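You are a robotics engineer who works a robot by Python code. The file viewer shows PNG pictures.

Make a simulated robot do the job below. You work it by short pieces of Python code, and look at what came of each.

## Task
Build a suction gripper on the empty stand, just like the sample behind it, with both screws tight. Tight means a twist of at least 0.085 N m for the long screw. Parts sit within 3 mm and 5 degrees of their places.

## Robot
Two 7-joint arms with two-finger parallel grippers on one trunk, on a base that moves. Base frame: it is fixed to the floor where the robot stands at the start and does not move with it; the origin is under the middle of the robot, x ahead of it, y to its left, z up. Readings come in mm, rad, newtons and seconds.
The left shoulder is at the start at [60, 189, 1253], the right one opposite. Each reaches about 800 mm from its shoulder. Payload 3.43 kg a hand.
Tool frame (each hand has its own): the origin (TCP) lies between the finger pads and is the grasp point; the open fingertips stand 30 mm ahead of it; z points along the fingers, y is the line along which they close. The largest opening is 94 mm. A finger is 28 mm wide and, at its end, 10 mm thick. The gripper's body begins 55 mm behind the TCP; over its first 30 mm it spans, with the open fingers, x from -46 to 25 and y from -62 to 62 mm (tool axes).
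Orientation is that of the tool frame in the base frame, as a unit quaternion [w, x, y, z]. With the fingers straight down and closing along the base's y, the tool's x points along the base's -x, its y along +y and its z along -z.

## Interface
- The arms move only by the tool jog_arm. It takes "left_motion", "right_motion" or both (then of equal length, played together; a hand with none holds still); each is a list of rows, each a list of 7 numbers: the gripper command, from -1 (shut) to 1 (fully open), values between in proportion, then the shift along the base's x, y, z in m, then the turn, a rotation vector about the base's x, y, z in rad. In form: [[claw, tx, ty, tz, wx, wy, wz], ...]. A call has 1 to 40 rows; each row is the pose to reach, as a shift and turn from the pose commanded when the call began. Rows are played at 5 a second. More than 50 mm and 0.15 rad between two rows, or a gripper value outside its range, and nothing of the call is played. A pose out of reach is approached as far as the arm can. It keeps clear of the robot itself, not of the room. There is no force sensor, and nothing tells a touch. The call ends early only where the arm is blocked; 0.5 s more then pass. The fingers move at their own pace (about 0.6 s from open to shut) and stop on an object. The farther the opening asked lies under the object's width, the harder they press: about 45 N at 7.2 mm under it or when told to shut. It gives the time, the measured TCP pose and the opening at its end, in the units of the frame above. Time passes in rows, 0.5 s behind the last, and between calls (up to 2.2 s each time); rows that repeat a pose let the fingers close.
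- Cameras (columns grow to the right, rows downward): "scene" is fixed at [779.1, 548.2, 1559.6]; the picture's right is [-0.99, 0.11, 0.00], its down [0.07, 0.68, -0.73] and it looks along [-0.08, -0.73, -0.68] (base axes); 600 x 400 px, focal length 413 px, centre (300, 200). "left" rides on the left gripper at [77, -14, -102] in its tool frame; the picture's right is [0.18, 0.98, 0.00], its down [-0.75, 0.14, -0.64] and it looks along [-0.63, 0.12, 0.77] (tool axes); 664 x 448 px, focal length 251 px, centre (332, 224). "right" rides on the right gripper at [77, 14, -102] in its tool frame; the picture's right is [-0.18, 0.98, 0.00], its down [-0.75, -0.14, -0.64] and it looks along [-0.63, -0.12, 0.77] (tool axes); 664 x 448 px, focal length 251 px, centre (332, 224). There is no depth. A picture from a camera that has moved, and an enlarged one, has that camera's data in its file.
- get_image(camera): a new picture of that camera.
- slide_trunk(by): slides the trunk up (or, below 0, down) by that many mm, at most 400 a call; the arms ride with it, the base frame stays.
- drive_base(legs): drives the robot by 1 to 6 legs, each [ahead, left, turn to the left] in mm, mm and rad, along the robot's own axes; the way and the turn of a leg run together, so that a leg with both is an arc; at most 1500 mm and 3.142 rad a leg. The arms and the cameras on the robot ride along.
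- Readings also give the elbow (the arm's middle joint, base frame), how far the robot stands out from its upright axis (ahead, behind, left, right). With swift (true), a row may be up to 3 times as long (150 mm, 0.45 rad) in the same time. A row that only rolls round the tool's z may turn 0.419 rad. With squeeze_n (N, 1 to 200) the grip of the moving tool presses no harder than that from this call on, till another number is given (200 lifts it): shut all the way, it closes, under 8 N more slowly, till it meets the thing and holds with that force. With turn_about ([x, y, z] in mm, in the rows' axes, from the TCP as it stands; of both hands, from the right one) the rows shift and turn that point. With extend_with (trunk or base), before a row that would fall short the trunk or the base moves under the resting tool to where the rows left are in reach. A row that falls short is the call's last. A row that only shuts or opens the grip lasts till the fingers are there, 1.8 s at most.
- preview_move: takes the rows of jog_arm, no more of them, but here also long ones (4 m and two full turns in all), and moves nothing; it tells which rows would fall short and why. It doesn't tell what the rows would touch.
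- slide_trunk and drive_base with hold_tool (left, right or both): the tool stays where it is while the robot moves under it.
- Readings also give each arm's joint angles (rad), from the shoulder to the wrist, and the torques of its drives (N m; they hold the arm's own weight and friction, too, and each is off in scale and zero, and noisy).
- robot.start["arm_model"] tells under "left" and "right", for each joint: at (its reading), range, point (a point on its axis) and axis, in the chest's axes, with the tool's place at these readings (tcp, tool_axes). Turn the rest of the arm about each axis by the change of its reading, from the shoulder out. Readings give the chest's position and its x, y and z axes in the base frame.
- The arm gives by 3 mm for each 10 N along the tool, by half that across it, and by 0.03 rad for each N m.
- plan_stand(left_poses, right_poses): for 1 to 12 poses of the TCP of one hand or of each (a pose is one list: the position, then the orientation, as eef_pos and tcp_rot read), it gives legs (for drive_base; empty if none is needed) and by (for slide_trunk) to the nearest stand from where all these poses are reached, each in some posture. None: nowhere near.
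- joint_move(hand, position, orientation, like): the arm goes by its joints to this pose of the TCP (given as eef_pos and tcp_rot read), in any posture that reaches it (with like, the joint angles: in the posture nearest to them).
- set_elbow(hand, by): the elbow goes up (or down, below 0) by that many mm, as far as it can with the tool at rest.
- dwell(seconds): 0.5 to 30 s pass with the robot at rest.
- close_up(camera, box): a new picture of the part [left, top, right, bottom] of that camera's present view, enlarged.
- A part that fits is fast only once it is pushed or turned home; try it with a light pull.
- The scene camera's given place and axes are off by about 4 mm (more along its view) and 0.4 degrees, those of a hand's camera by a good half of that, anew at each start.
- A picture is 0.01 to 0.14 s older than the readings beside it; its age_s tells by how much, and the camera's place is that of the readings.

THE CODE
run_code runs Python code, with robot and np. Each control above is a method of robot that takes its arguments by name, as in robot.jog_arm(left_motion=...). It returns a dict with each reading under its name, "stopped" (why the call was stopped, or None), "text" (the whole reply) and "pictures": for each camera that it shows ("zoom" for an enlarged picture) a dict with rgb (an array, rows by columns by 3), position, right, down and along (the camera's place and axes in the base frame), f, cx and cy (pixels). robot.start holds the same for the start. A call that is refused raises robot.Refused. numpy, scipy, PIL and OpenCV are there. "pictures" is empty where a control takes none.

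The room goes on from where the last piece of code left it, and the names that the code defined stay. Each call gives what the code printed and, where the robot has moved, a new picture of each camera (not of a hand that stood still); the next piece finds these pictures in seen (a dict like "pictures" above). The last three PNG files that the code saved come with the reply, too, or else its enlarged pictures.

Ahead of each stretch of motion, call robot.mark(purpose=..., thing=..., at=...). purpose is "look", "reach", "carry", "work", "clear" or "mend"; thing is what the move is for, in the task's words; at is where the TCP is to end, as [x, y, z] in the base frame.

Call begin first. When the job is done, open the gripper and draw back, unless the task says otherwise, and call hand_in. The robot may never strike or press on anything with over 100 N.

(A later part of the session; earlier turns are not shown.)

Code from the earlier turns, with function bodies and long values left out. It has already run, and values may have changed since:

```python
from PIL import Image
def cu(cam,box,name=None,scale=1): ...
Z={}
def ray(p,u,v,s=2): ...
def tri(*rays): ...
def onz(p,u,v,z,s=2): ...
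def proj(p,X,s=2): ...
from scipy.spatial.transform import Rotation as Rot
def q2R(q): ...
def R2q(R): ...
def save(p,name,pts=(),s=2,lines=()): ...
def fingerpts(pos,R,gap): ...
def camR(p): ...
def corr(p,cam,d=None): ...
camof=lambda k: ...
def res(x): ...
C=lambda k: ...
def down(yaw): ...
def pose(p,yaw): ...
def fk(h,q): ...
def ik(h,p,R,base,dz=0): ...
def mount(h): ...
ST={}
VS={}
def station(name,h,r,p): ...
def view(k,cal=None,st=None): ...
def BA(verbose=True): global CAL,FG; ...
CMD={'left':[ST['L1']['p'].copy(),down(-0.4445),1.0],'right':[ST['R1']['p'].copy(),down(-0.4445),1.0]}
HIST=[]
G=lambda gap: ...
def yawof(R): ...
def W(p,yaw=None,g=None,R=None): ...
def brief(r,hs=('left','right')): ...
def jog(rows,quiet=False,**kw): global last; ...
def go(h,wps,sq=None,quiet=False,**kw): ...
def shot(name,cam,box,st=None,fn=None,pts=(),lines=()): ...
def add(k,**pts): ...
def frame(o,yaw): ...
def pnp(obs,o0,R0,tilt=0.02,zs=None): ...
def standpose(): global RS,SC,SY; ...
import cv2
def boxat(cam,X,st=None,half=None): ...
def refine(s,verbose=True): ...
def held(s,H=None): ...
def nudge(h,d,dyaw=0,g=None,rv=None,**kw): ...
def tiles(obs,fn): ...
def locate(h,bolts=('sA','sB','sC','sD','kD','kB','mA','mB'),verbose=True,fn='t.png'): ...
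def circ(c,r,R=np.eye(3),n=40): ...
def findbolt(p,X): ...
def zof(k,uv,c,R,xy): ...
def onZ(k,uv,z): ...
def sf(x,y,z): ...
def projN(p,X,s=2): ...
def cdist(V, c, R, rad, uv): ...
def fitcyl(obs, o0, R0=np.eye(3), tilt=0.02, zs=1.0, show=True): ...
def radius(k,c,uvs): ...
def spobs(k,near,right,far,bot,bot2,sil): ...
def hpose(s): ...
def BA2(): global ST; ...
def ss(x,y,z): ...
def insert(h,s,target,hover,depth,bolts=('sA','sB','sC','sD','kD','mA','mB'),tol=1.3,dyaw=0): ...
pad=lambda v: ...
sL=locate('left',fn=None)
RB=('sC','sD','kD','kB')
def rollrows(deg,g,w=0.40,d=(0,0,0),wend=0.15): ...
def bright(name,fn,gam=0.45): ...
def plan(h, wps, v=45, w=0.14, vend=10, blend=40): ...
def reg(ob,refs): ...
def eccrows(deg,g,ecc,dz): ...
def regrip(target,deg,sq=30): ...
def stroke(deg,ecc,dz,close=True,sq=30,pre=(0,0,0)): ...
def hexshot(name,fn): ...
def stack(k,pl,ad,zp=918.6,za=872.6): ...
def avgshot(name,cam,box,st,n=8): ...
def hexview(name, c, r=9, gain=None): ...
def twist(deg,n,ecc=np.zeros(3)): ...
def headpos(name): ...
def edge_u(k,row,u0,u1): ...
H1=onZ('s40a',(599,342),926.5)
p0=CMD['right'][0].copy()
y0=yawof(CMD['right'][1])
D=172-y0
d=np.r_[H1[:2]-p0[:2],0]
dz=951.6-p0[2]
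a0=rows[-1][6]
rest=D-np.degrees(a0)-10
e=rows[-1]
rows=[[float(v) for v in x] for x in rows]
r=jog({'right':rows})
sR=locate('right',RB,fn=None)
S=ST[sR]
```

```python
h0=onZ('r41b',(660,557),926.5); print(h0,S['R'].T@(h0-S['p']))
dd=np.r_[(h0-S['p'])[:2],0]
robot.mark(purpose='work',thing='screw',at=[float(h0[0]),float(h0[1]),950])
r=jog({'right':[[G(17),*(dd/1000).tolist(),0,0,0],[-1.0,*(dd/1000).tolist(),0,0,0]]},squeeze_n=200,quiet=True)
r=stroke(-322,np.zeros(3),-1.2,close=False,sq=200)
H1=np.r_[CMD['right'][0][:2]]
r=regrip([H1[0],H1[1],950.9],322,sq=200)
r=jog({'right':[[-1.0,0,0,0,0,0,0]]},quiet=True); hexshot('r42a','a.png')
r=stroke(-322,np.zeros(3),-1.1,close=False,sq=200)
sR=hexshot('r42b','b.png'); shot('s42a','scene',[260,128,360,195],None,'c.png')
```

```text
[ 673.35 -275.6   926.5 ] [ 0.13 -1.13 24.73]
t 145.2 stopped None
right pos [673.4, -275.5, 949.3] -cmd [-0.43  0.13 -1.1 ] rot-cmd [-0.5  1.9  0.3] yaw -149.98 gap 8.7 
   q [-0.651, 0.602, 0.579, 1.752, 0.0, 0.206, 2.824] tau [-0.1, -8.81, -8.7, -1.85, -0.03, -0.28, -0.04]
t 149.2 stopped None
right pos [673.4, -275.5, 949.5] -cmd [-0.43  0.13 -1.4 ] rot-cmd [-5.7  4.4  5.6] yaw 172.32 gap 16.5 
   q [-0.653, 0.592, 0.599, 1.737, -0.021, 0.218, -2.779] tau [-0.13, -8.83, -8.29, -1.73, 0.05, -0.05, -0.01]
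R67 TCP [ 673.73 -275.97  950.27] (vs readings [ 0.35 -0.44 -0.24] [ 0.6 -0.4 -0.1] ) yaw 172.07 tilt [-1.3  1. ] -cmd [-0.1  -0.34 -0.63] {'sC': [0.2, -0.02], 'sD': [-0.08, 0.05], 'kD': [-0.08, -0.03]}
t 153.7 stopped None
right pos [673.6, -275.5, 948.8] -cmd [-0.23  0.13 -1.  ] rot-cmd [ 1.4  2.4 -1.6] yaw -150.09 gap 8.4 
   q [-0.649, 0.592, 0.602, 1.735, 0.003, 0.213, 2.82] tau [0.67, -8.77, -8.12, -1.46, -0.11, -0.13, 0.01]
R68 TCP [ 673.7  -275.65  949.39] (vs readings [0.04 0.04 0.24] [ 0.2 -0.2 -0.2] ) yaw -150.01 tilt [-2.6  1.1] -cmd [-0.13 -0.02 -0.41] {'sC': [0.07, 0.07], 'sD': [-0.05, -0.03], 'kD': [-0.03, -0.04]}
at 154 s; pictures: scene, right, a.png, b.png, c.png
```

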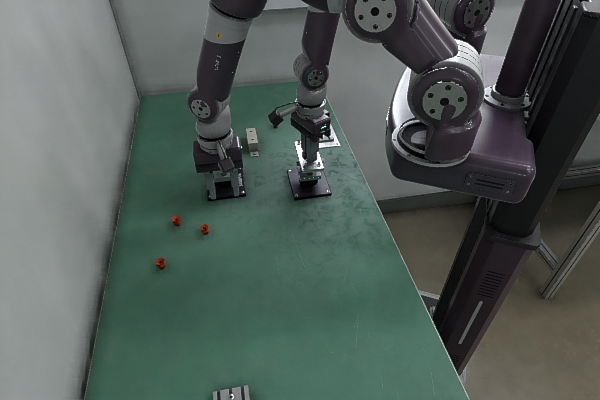

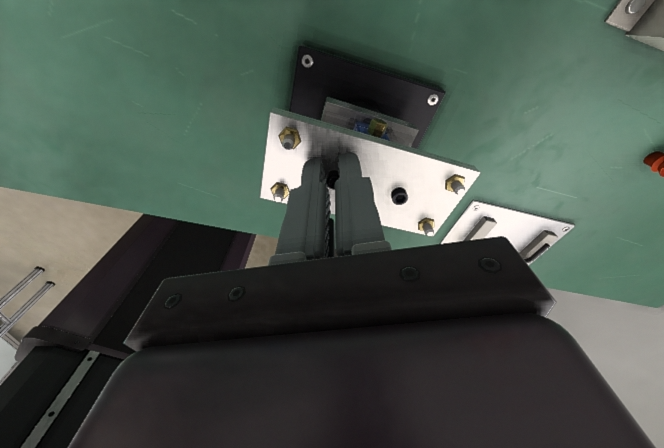

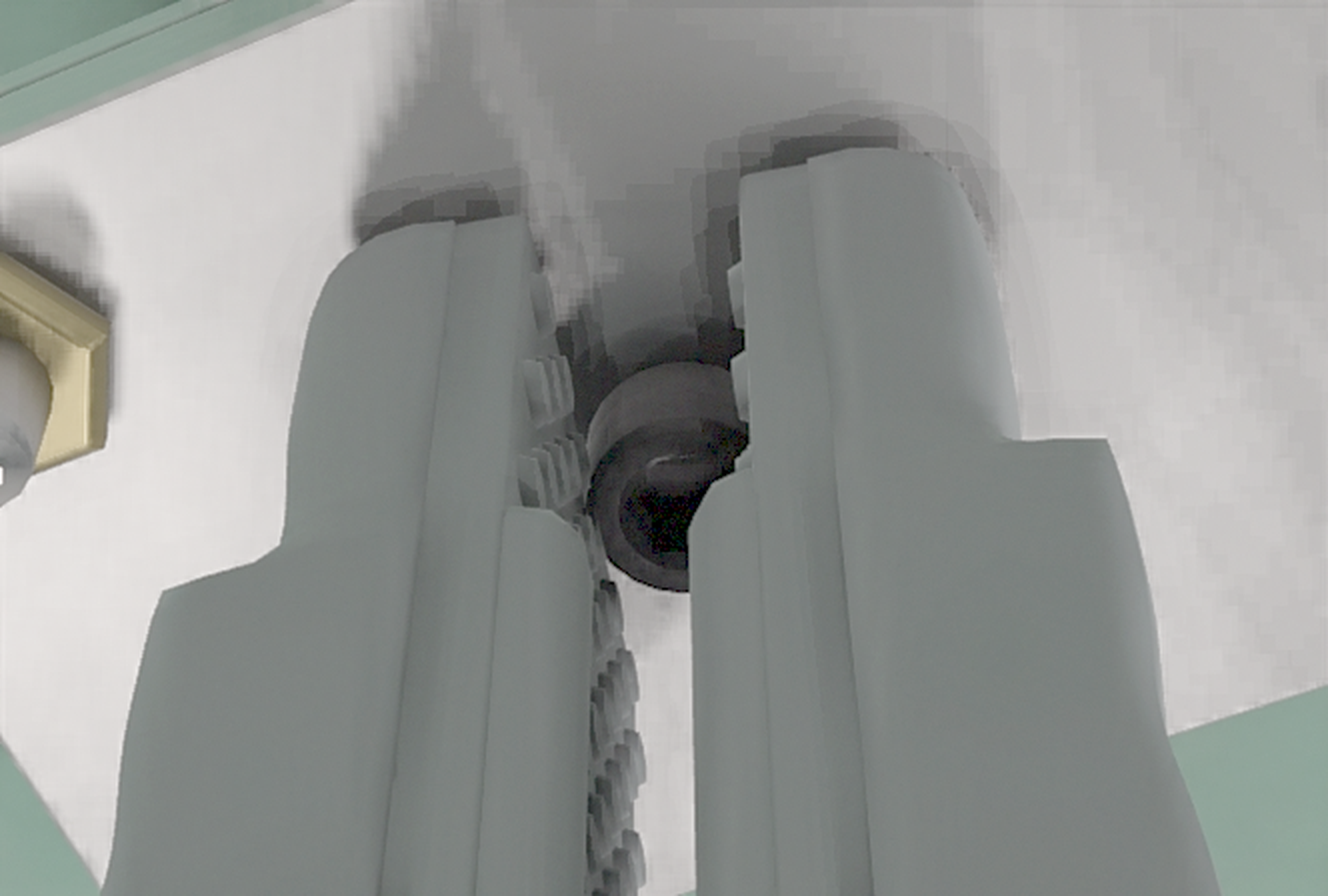

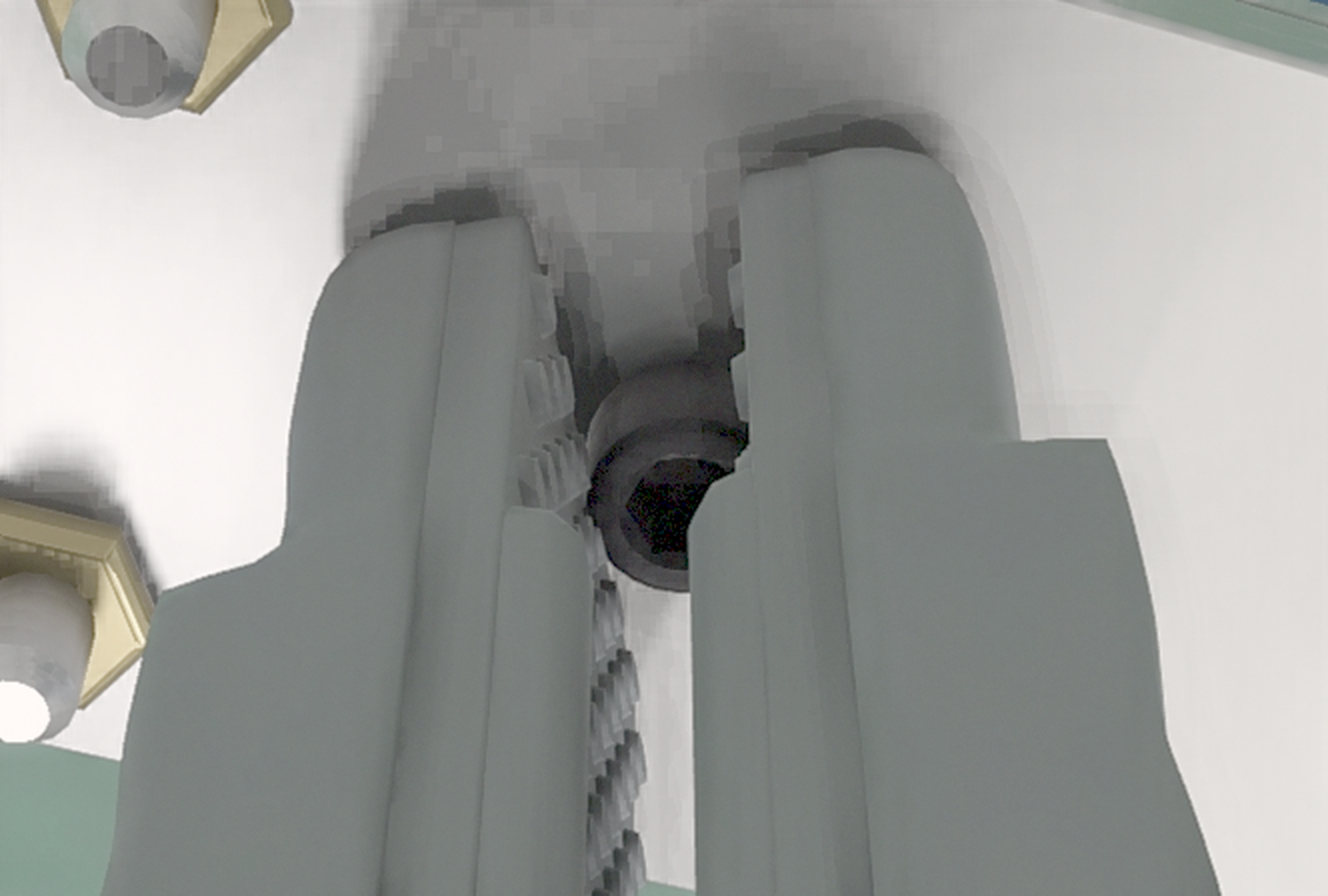

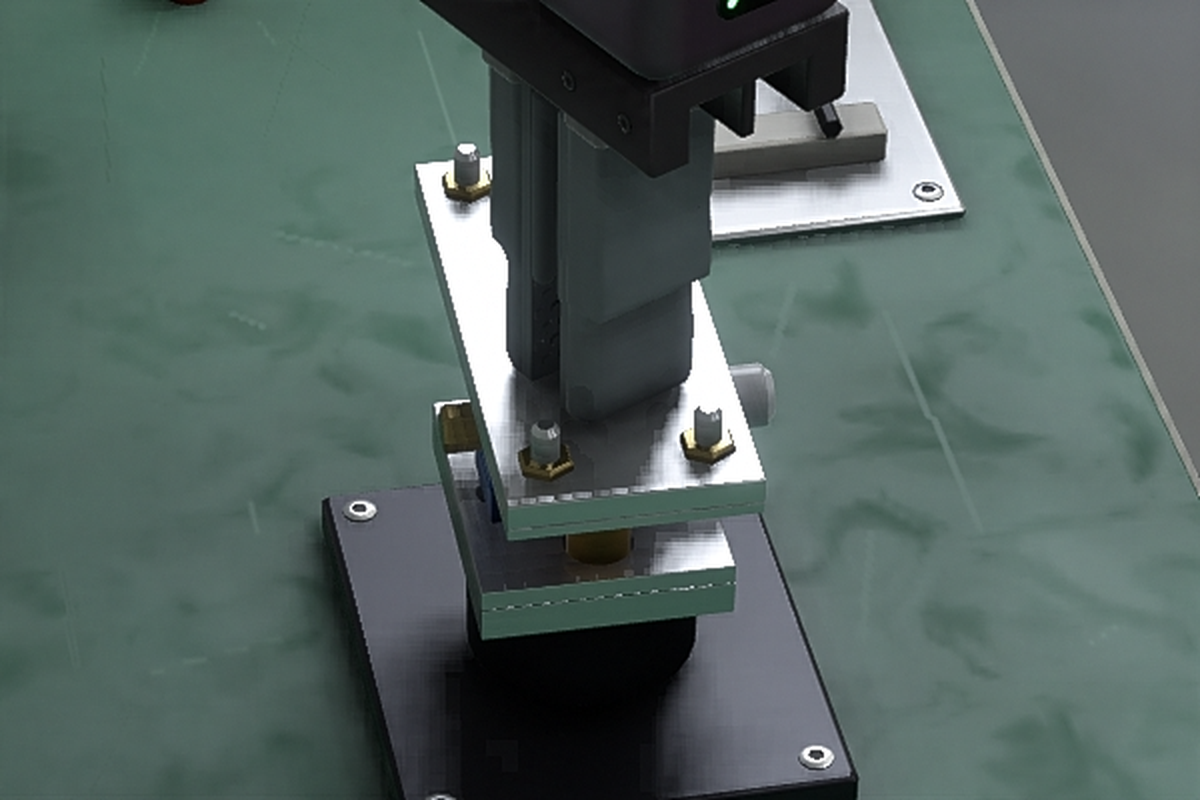

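```python
robot.mark(purpose='work',thing='second screw',at=[673.7,-275.6,951])
r=regrip([673.83,-275.63,951.3],300,sq=200)
s=hexshot('h20','h20.png')
print(ST[s]['p'],CMD['right'][0])
```

```text
t 157.8 stopped None
right pos [672.8, -276.3, 950.0] -cmd [-1.03 -0.67 -1.3 ] rot-cmd [-3.3  3.  -0.3] yaw 149.98 gap 16.6 
   q [-0.649, 0.6, 0.583, 1.751, -0.007, 0.209, -2.407] tau [-0.03, -8.3, -8.35, -1.8, -0.05, -0.03, 0.0]
R69 TCP [ 672.42 -276.54  950.18] (vs readings [-0.02 -0.31 -0.11] [-0.1  0.  -0. ] ) yaw 149.97 tilt [-2.2 -2.8] -cmd [-1.41 -0.91 -1.12] {'sD': [0.01, -0.01]}
[ 672.42 -276.54  950.18] [ 673.83 -275.63  951.3 ]
at 158 s; pictures: scene, right, h20.png
```

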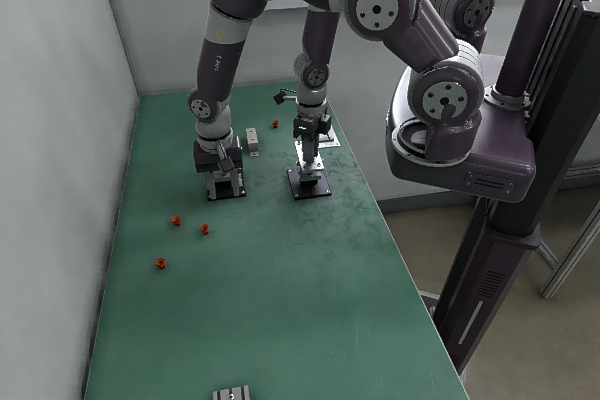

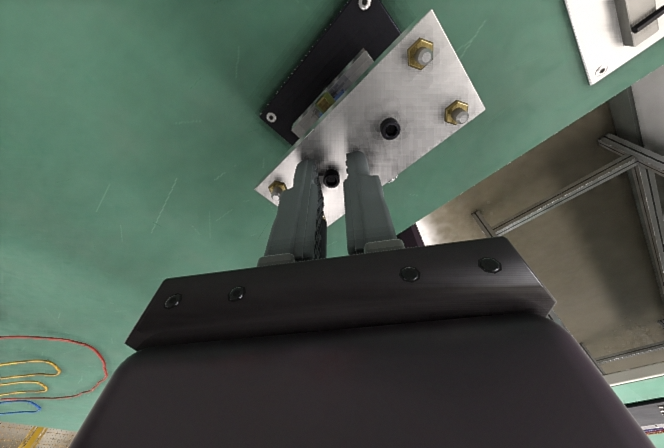

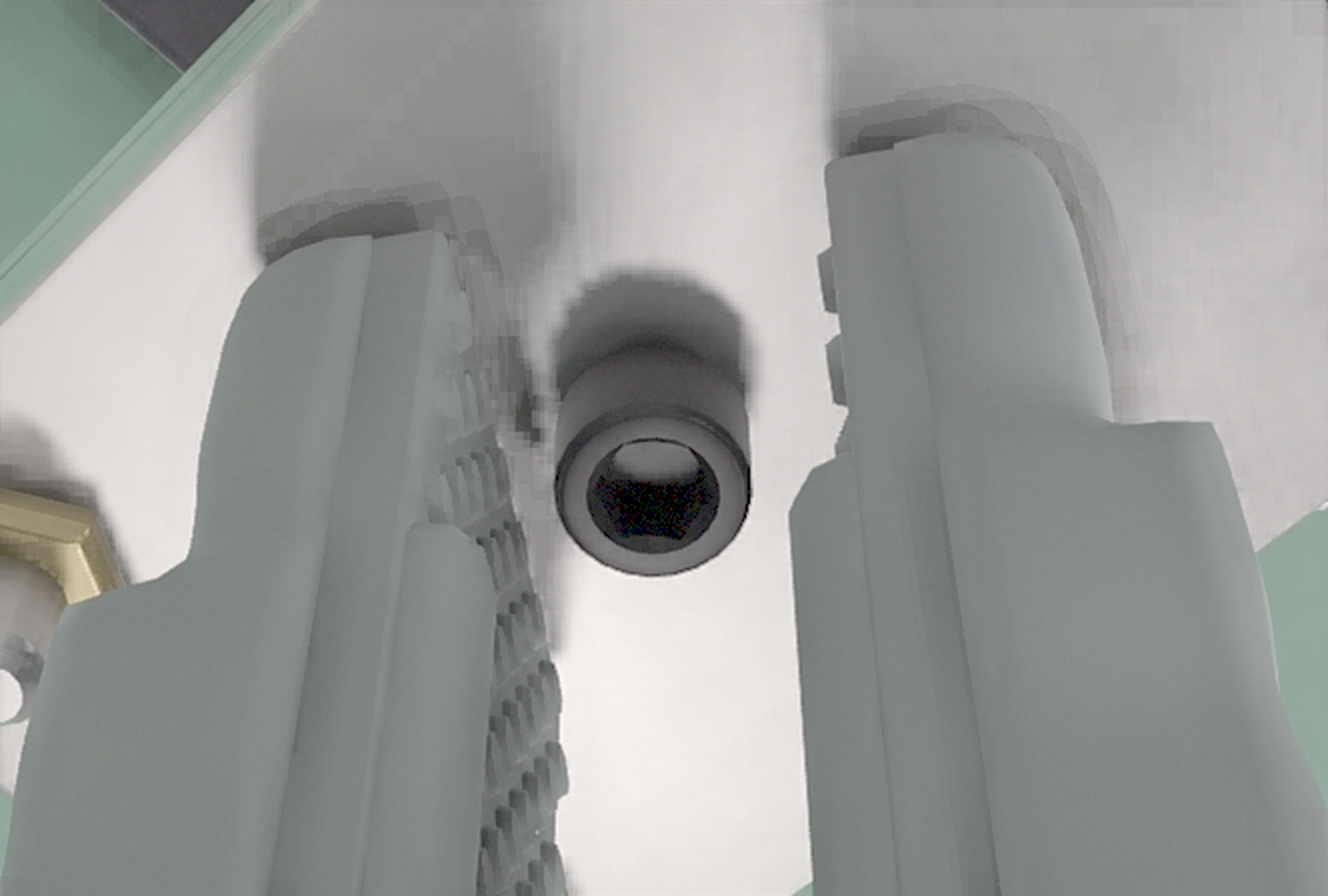

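```python
c=onZ('h20',(653,496),924.6); print(c, 'ecc',c-ST[s]['p'])
avgshot('a20','right',[307,160,357,194],s,8)
im=hexview('a20',c,gain=60); Image.fromarray(im).resize((720,720)).save('hx.png')
print([ (h[0]['t'],h[0]['right_eef_pos'],h[1]['right'][0].round(2).tolist(),h[0]['right_joint angles'][6],h[0]['right_joint torques'][6]) for h in HIST[-14:]])
```

```text
[ 673.25 -275.46  924.6 ] ecc [  0.83   1.08 -25.58]
[(123.9, [675.2, -315.9, 950.3], [676.0, -316.5, 950.0], -2.819, 0.0), (126.1, [674.8, -315.9, 950.0], [676.0, -316.5, 949.6], -1.059, 0.0), (128.2, [674.7, -316.0, 949.7], [676.0, -316.5, 949.3], 0.721, 0.02), (129.6, [675.7, -317.4, 949.6], [676.0, -316.5, 949.25], 1.384, 0.06), (132.9, [676.3, -315.5, 948.4], [676.38, -316.53, 949.25], 2.105, 0.06), (134.5, [676.1, -315.6, 948.2], [676.38, -316.53, 940.75], 2.112, -0.05), (135.7, [676.2, -315.6, 948.2], [676.38, -316.53, 949.05], 2.107, 0.03), (140.9, [673.4, -275.8, 951.1], [673.6, -276.61, 951.6], -2.779, 0.03), (141.6, [673.4, -275.5, 951.2], [673.83, -275.63, 951.6], -2.766, -0.02), (145.2, [673.4, -275.5, 949.3], [673.83, -275.63, 950.4], 2.824, -0.04), (149.2, [673.4, -275.5, 949.5], [673.83, -275.63, 950.9], -2.779, -0.01), (149.7, [673.5, -275.9, 949.7], [673.83, -275.63, 950.9], -2.801, -0.02), (153.7, [673.6, -275.5, 948.8], [673.83, -275.63, 949.8], 2.82, 0.01), (157.8, [672.8, -276.3, 950.0], [673.83, -275.63, 951.3], -2.407, 0.0)]
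at 158 s; pictures: hx.png
```

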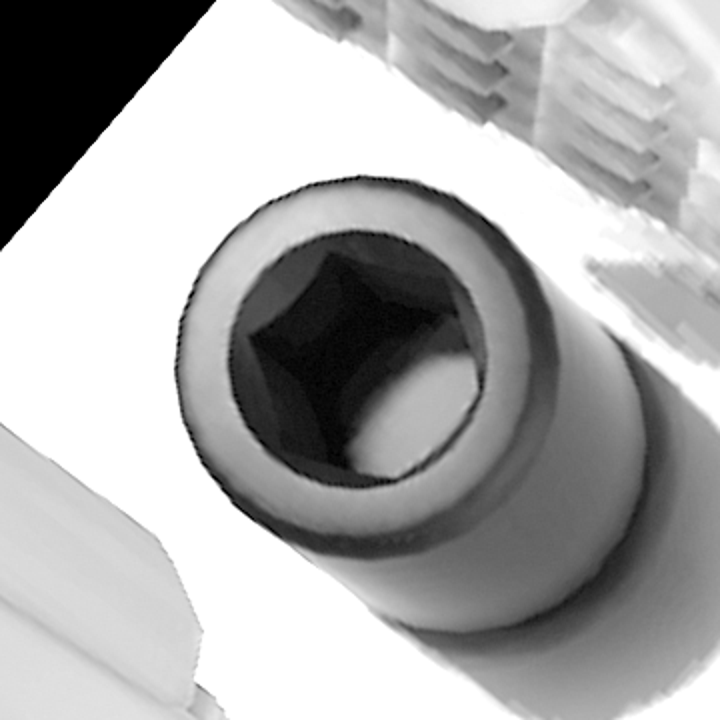

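```python
robot.mark(purpose='work',thing='second screw',at=[673.5,-275.5,950.5])
r=stroke(-170,np.zeros(3),-0.2,close=True,sq=200,pre=(0.4,0.6,0.3))
s=hexshot('h21','h21.png')
avgshot('a21','right',[307,160,357,194],s,8)
im=hexview('a21',[673.3,-275.5,924.6],gain=60); Image.fromarray(im).resize((720,720)).save('hx.png')
```

```text
t 161.3 stopped None
right pos [673.7, -275.5, 951.6] -cmd [-0.53 -0.47  0.2 ] rot-cmd [-1.3  4.3  3.3] yaw -19.81 gap 8.6 
   q [-0.654, 0.588, 0.609, 1.728, -0.01, 0.22, 0.565] tau [-0.57, -8.98, -8.24, -1.56, 0.21, -0.05, -0.03]
R70 TCP [ 673.62 -275.68  950.57] (vs readings [ 0.23 -0.47 -0.33] [ 0.1 -0.1  0.5] ) yaw -19.79 tilt [-3.7 -2.1] -cmd [-0.61 -0.65 -0.83] {'sA': [-0.03, -0.0], 'sB': [-0.03, -0.01], 'kD': [0.05, 0.01]}
at 161 s; pictures: scene, right, h21.png, hx.png
```

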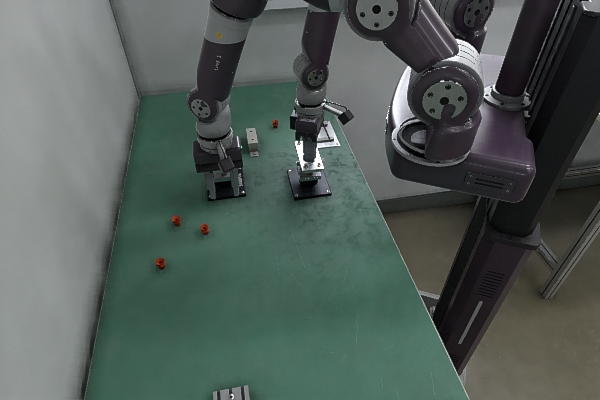

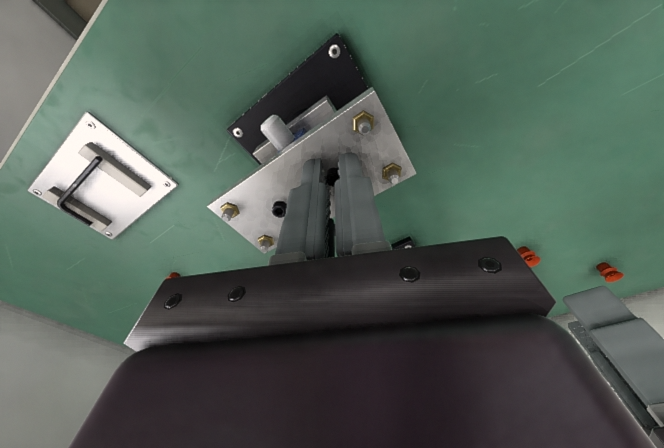

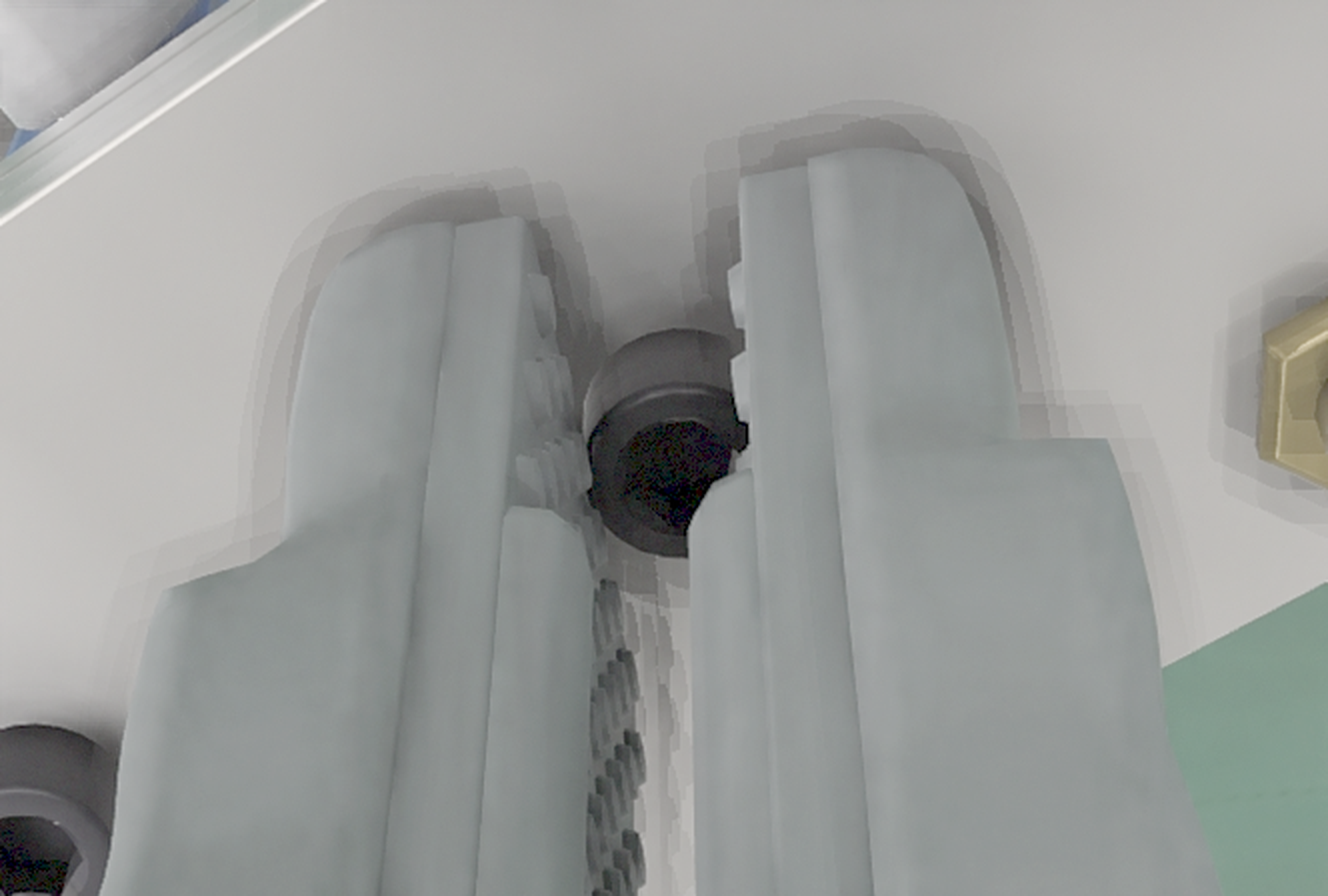

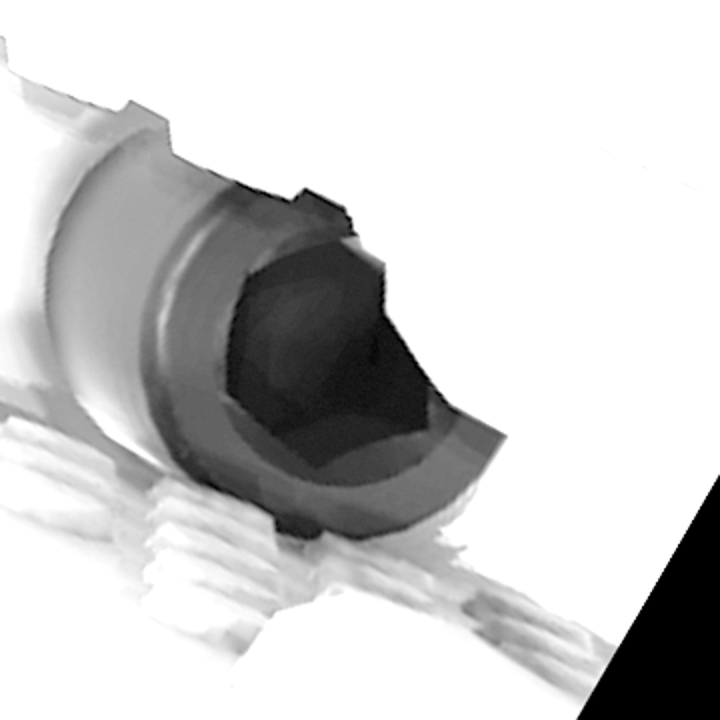

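```python
avgshot('b0','right',[307,160,357,194],s,6)
robot.mark(purpose='work',thing='second screw',at=[673.6,-275.6,950.5])
r=nudge('right',np.array([0,0,-9.0]),v=2.5,vend=1.5)
s2=locate('right',('sA','sB','sC','sD','kD','mA','mB'),fn=None)
avgshot('b1','right',[307,160,357,194],s2,6)
def gm(n): 
    a=(255*(Z[n]['rgb']/255.)**0.4).astype('uint8'); return a
a=np.hstack([gm('b0'),gm('b1')]); Image.fromarray(a).save('cmp.png'); print(a.shape)
```

```text
t 162.7 stopped None
right pos [673.8, -275.3, 951.6] -cmd [-0.43 -0.27  9.2 ] rot-cmd [0.7 3.9 3.3] yaw -19.81 gap 8.6 
   q [-0.651, 0.593, 0.607, 1.721, 0.0, 0.223, 0.552] tau [-0.16, -4.11, -2.97, -0.34, -0.06, -0.55, -0.01]
R71 TCP [ 673.59 -275.41  950.88] (vs readings [ 0.11 -0.43 -0.01] [-0.2 -0.   0.1] ) yaw -19.82 tilt [-3.2 -0.6] -cmd [-0.64 -0.38  8.48] {'sA': [0.04, -0.05], 'sB': [-0.03, 0.02], 'kD': [-0.02, 0.03]}
(448, 1328, 3)
at 163 s; pictures: scene, cmp.png
```

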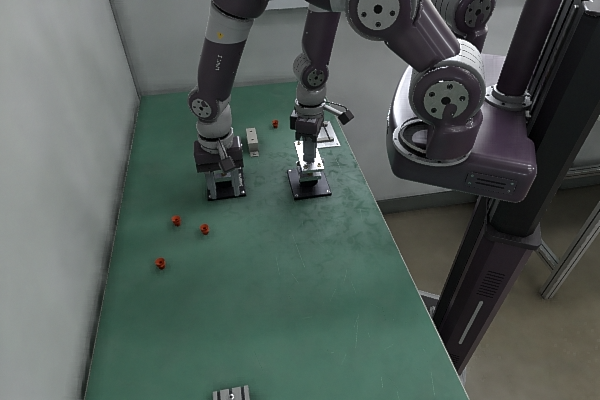

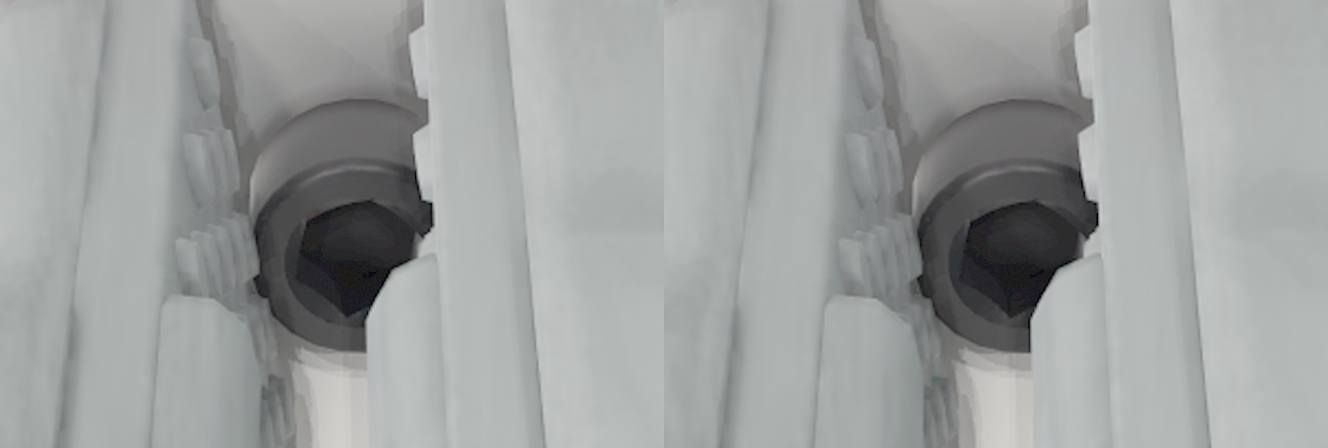

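```python
sL=locate('left',('sA','sB','sC','sD','kD','mA','mB'),fn=None)
Z['_t']=robot.get_image(camera='left')['pictures']['left']; VS['_t']=sL
u,v=proj(view('_t'),[673.5,-275.5,925],1); print(u,v)
bxL=[int(u-50),int(v-34),int(u+50),int(v+33)]; bxL[0]=max(bxL[0],0); print(bxL)
avgshot('l0','left',bxL,sL,6)
Image.fromarray(gm('l0')).resize((1328,896),Image.LANCZOS).save('l0.png')
avgshot('b2','right',[307,160,357,194],s2,6)
def shiftof(a,b,box,mode=cv2.MOTION_TRANSLATION):
    A=np.float32((Z[a]['rgb']/255.)**0.5).mean(2); B=np.float32((Z[b]['rgb']/255.)**0.5).mean(2)
    m=np.zeros(A.shape,'uint8'); m[box[1]:box[3],box[0]:box[2]]=1
    wm=np.eye(2,3,dtype='float32'); cc,wm=cv2.findTransformECC(A,B,wm,mode,(3,200,1e-7),m,5); return wm[:,2].round(2),round(cc,4)
for a,b in (('b0','b1'),('b1','b2')): print(a,b,'head',shiftof(a,b,(280,90,400,200)),'finger',shiftof(a,b,(120,200,240,400)))
print(robot.get_image(camera='left').keys())
```

```text
L72 TCP [ 878.72 -151.59  964.89] (vs readings [ 0.1  -0.09 -0.21] [-3.6 -0.8 -1.1] ) yaw -85.22 tilt [ 4.7 -5.7] -cmd [-1.28 -1.59 -0.11] {'sB': [0.12, -0.01], 'sC': [-2.17, 2.19], 'sD': [0.11, -0.52]}
41.50513133607433 249.97363864694194
[0, 215, 91, 282]
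b0 b1 head (array([-0.37,  0.63], dtype=float32), 0.9961) finger (array([-0.83,  0.12], dtype=float32), 0.9954)
b1 b2 head (array([-0.03,  0.02], dtype=float32), 0.9999) finger (array([ 0., -0.], dtype=float32), 1.0)
dict_keys(['stopped', 'text', 'taken', 'pictures'])
at 163 s; pictures: l0.png
```

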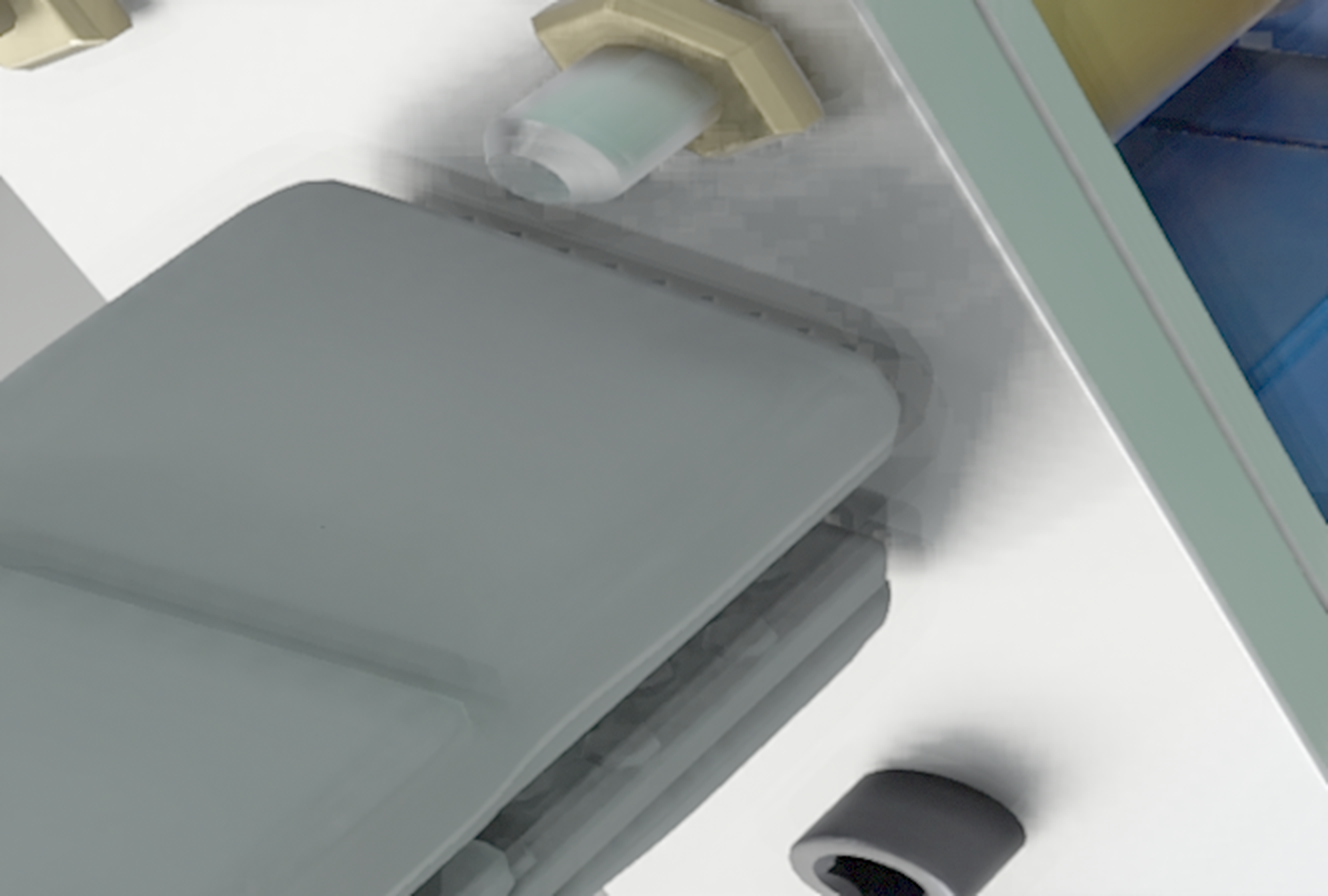

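```python
robot.mark(purpose='work',thing='second screw',at=[673.6,-275.6,950])
r=jog({'right':twist(-25,4)},squeeze_n=200)
s3=locate('right',('sA','sB','sC','sD','kD','kB','mA','mB'),fn=None)
avgshot('b3','right',[307,160,357,194],s3,6)
sL2=locate('left',('sB','sD'),fn=None)
avgshot('l1','left',bxL,sL2,6)
Image.fromarray(gm('l1')).resize((1328,896),Image.LANCZOS).save('l1.png')
a=np.hstack([gm('b2'),gm('b3')]); Image.fromarray(a).save('cmp.png')
print(shiftof('b2','b3',(120,200,240,400)))
```

```text
t 163.9 stopped None
right pos [673.4, -275.4, 950.3] -cmd [-0.83 -0.37  7.9 ] rot-cmd [-2.6 -1.1 10.3] yaw -44.41 gap 8.2 
   q [-0.651, 0.597, 0.607, 1.723, -0.009, 0.215, 0.99] tau [-0.69, -4.35, -4.23, -0.57, 0.29, -0.65, 0.23]
R73 TCP [ 674.03 -276.16  948.92] (vs readings [ 0.8  -0.55 -1.61] [-0.7  1.4  3.4] ) yaw -44.18 tilt [-0.6 -2.3] -cmd [-0.2  -1.13  6.52] {'sA': [0.05, 0.01], 'sB': [-0.0, 0.07], 'sD': [-0.02, -0.01], 'kD': [0.08, -0.03], 'kB': [-0.07, 0.09], 'mB': [-0.0, -0.15]}
L74 TCP [ 879.21 -151.44  965.01] (vs readings [ 0.22  0.26 -0.18] [0.1 0.1 0.3] ) yaw -85.06 tilt [ 3.9 -2. ] -cmd [-0.79 -1.44  0.01] {'sB': [-0.02, 0.07], 'sD': [0.03, -0.09]}
(array([ 6.05, -1.42], dtype=float32), 0.9843)
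at 164 s; pictures: scene, right, l1.png, cmp.png
```

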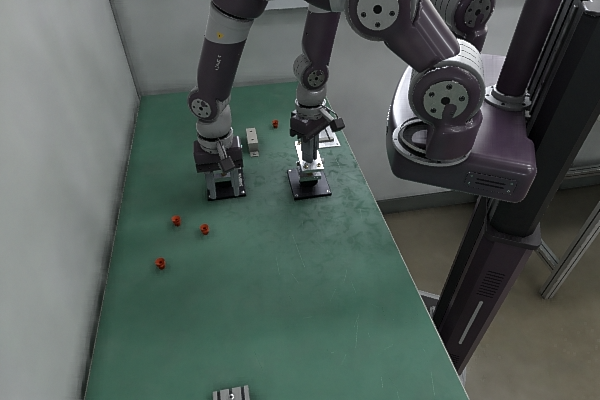

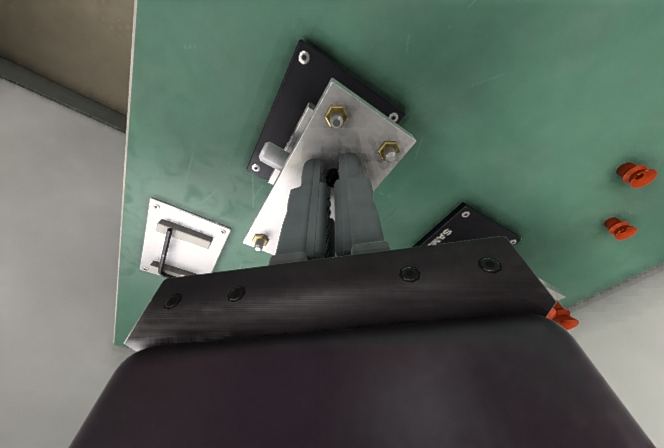

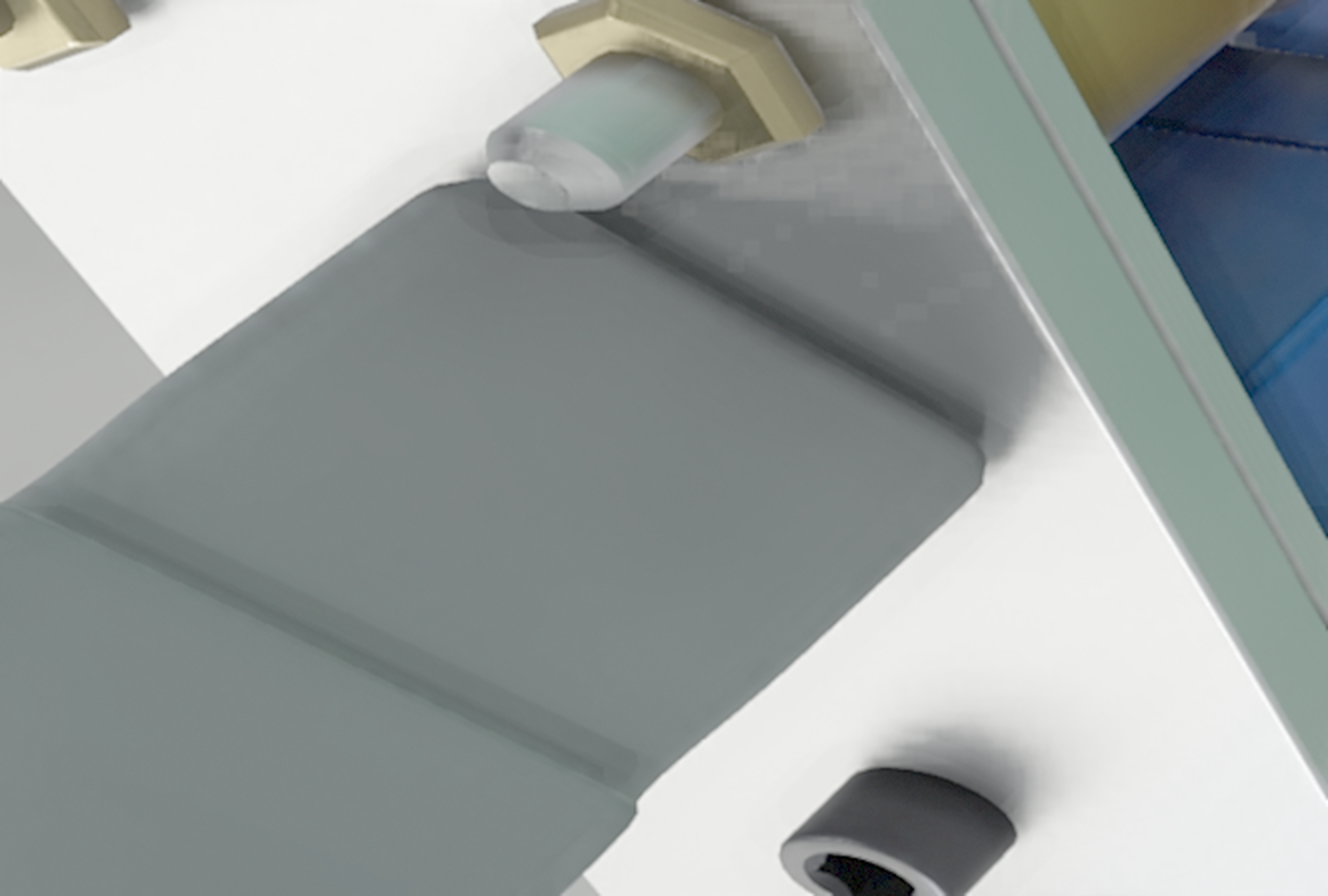

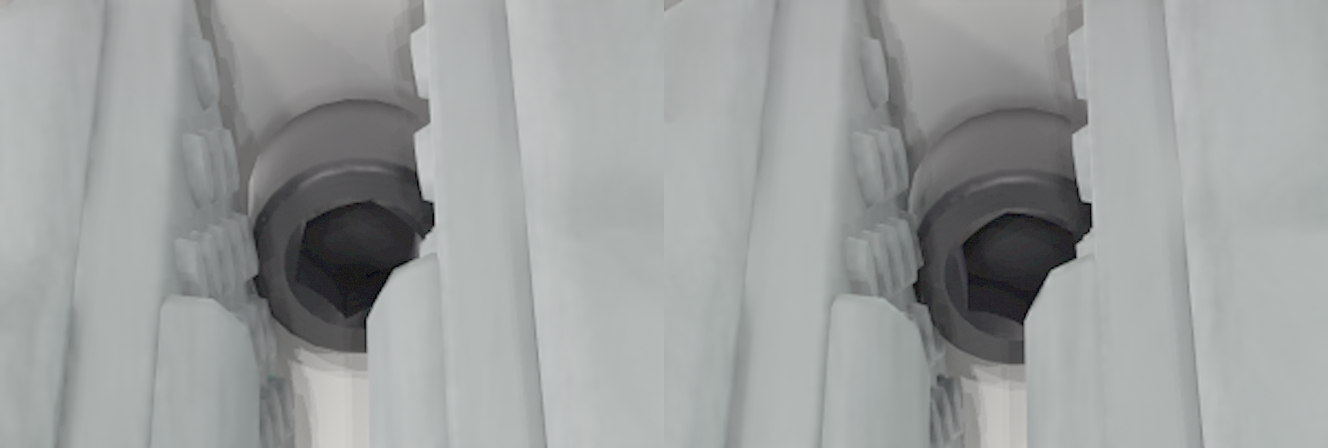

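```python
def tipz(k,uvs,c,yaw,d):
    n=np.array([-np.sin(np.radians(yaw)),np.cos(np.radians(yaw)),0]); out=[]
    for uv in uvs:
        o,dd=ray(view(k),*uv); t=(d-(o-c)@n)/(dd@n); X=o+t*dd; out.append((round(X[2],2),round((X-c)@np.cross(n,[0,0,1]),1)))
    return out
print(onZ('l0',(545,180),929.7),onZ('l1',(528,186),929.7))
c0=np.array([673.5,-275.5,0])
print(tipz('l0',[(390,195),(620,275),(850,352)],c0,-19.8,4.3+9))
print(tipz('l1',[(600,222),(790,335),(965,440)],c0,-44.3,4.1+9))
print('head shift',shiftof('b2','b3',(280,90,400,190)))
ims=[hexview(n,[673.3,-275.5,924.6],gain=60) for n in ('b2','b3')]; Image.fromarray(np.hstack(ims)).resize((1440,720)).save('hx.png')
shot('p0','right',[230,60,440,201],s3,'p0.png')
```

```text
[ 689.21 -243.52  929.7 ] [ 688.93 -244.42  929.7 ]
[(np.float64(919.78), np.float64(-10.8)), (np.float64(920.0), np.float64(-0.0)), (np.float64(920.04), np.float64(11.0))]
[(np.float64(918.13), np.float64(-7.5)), (np.float64(918.5), np.float64(2.8)), (np.float64(918.91), np.float64(12.7))]
head shift (array([-2.84,  8.68], dtype=float32), 0.9353)
at 164 s; pictures: hx.png, p0.png
```

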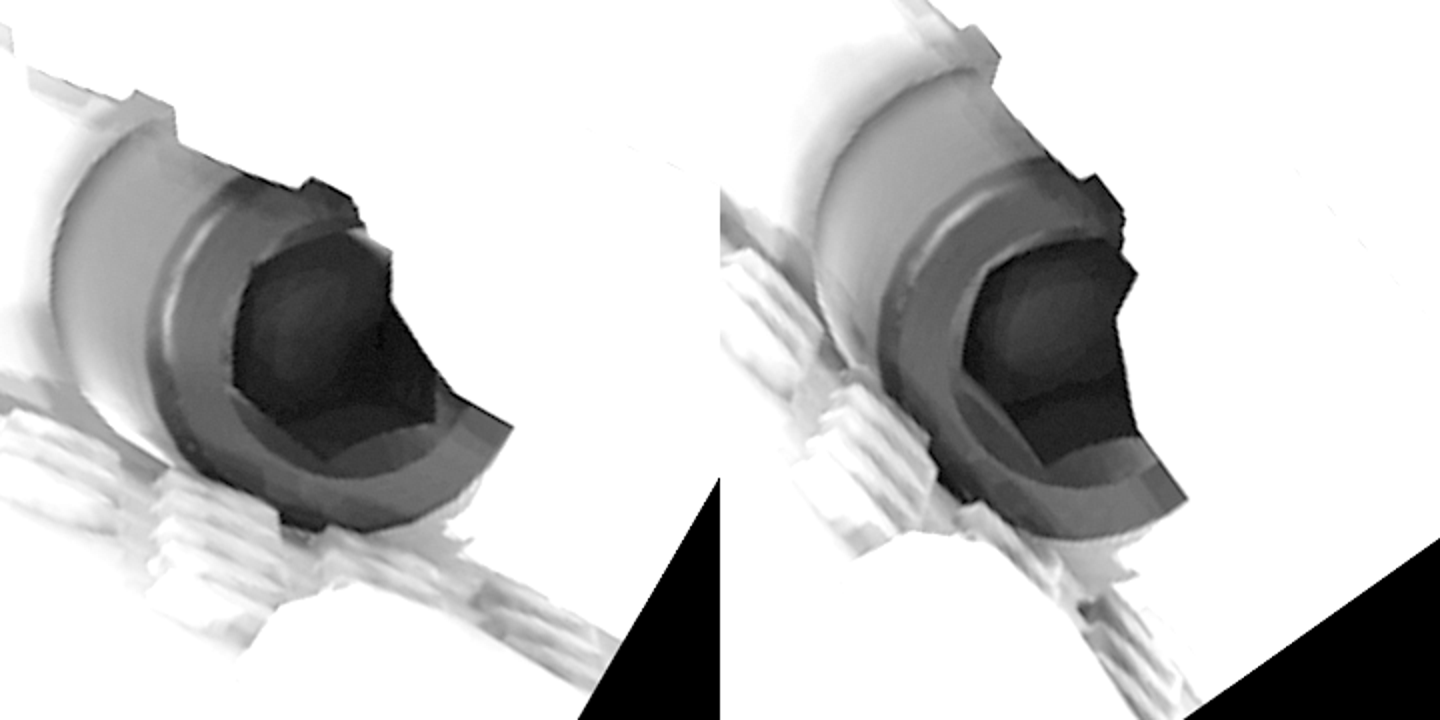

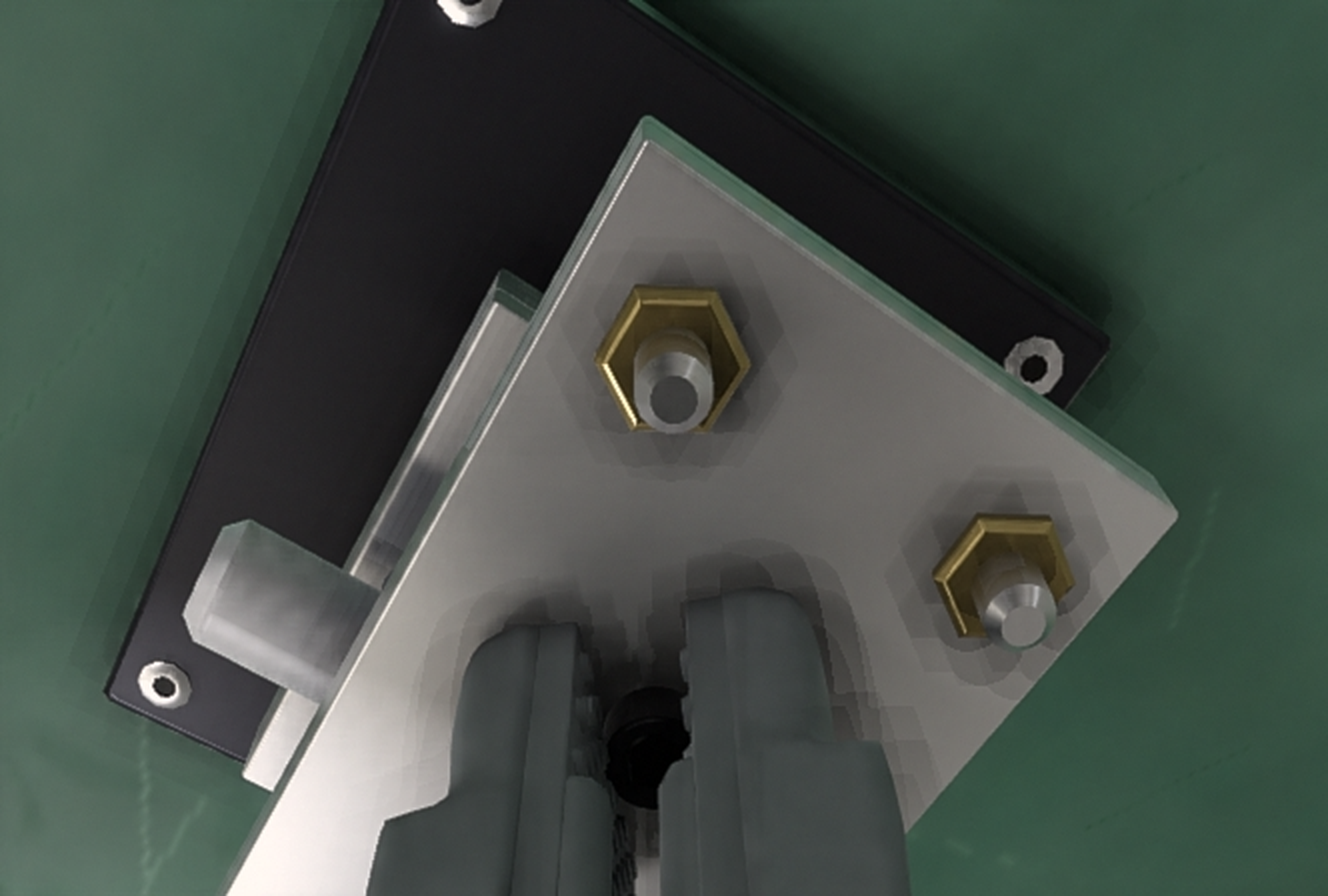

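```python
am=robot.start['arm_model']['right']; print(am.keys() if isinstance(am,dict) else am)
J=am['joints'] if 'joints' in am else None
def jac(r,h='right'):
    am=robot.start['arm_model'][h]; js=am['joints']; q=r[h+'_joint angles']; T=np.eye(4); ax=[];pt=[]
    for j,qq in zip(js,q):
        a=np.array(j['axis'],float); p=np.array(j['point'],float); ax.append(T[:3,:3]@a); pt.append(T[:3,:3]@p+T[:3,3])
        R=Rot.from_rotvec(a*(qq-j['at'])).as_matrix(); M=np.eye(4); M[:3,:3]=R; M[:3,3]=p-R@p; T=T@M
    tcp=T[:3,:3]@np.array(am['tcp'])+T[:3,3]
    return np.array([np.cross(a,tcp-p)/1000 for a,p in zip(ax,pt)]),np.array(ax)
try:
    Jv,Jw=jac(HIST[-1][0]); print(Jv[:,2].round(3))
    for h in HIST[-16:]: print(h[0]['t'],round(h[0]['right_eef_pos'][2]-h[1]['right'][0][2],1),h[0]['right_joint torques'],h[0]['right_finger_gap'])
except Exception as e: print(e)
```

```text
dict_keys(['at', 'range', 'point', 'axis', 'slides', 'tcp', 'tool_axes'])
'joints'
at 164 s; pictures: none, as the robot has not moved
```

```python
def jac(r,h='right'):
    am=robot.start['arm_model'][h]; q=r[h+'_joint angles']; T=np.eye(4); ax=[];pt=[]
    for at,p,a,qq in zip(am['at'],am['point'],am['axis'],q):
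        a=np.array(a,float); p=np.array(p,float); ax.append(T[:3,:3]@a); pt.append(T[:3,:3]@p+T[:3,3])
        R=Rot.from_rotvec(a*(qq-at)).as_matrix(); M=np.eye(4); M[:3,:3]=R; M[:3,3]=p-R@p; T=T@M
    tcp=T[:3,:3]@np.array(am['tcp'])+T[:3,3]
    return np.array([np.cross(a,tcp-p)/1000 for a,p in zip(ax,pt)]),np.array(ax)
Jv,Jw=jac(HIST[-1][0]); print(Jv[:,2].round(3))
for h in HIST[-16:]: print(h[0]['t'],round(h[0]['right_eef_pos'][2]-h[1]['right'][0][2],1),h[0]['right_joint torques'],h[0]['right_finger_gap'])
```

```text
[ 0.   -0.34 -0.25 -0.09 -0.   -0.   -0.  ]
128.2 0.4 [-0.81, -7.96, -7.93, -1.71, 0.19, -0.22, 0.02] 8.8
129.6 0.3 [0.01, -8.22, -8.79, -2.76, 0.04, -0.63, 0.06] 8.7
132.9 -0.9 [-0.02, -9.01, -9.12, -2.85, -0.04, -0.61, 0.06] 8.5
134.5 7.4 [-0.28, -3.84, -4.29, -1.73, -0.01, -1.12, -0.05] 8.5
135.7 -0.9 [0.28, -8.95, -8.66, -1.64, 0.02, -0.41, 0.03] 8.5
140.9 -0.5 [0.17, -8.85, -7.78, -1.58, -0.03, -0.17, 0.03] 17.1
141.6 -0.4 [0.17, -8.99, -8.35, -1.59, 0.01, -0.21, -0.02] 8.8
145.2 -1.1 [-0.1, -8.81, -8.7, -1.85, -0.03, -0.28, -0.04] 8.7
149.2 -1.4 [-0.13, -8.83, -8.29, -1.73, 0.05, -0.05, -0.01] 16.5
149.7 -1.2 [0.68, -8.58, -8.29, -1.83, -0.11, -0.16, -0.02] 8.5
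153.7 -1.0 [0.67, -8.77, -8.12, -1.46, -0.11, -0.13, 0.01] 8.4
157.8 -1.3 [-0.03, -8.3, -8.35, -1.8, -0.05, -0.03, 0.0] 16.6
158.3 -1.6 [-0.03, -8.7, -8.5, -1.81, -0.07, -0.13, 0.02] 8.5
161.3 0.2 [-0.57, -8.98, -8.24, -1.56, 0.21, -0.05, -0.03] 8.6
162.7 9.2 [-0.16, -4.11, -2.97, -0.34, -0.06, -0.55, -0.01] 8.6
163.9 7.9 [-0.69, -4.35, -4.23, -0.57, 0.29, -0.65, 0.23] 8.2
at 164 s; pictures: none, as the robot has not moved
```

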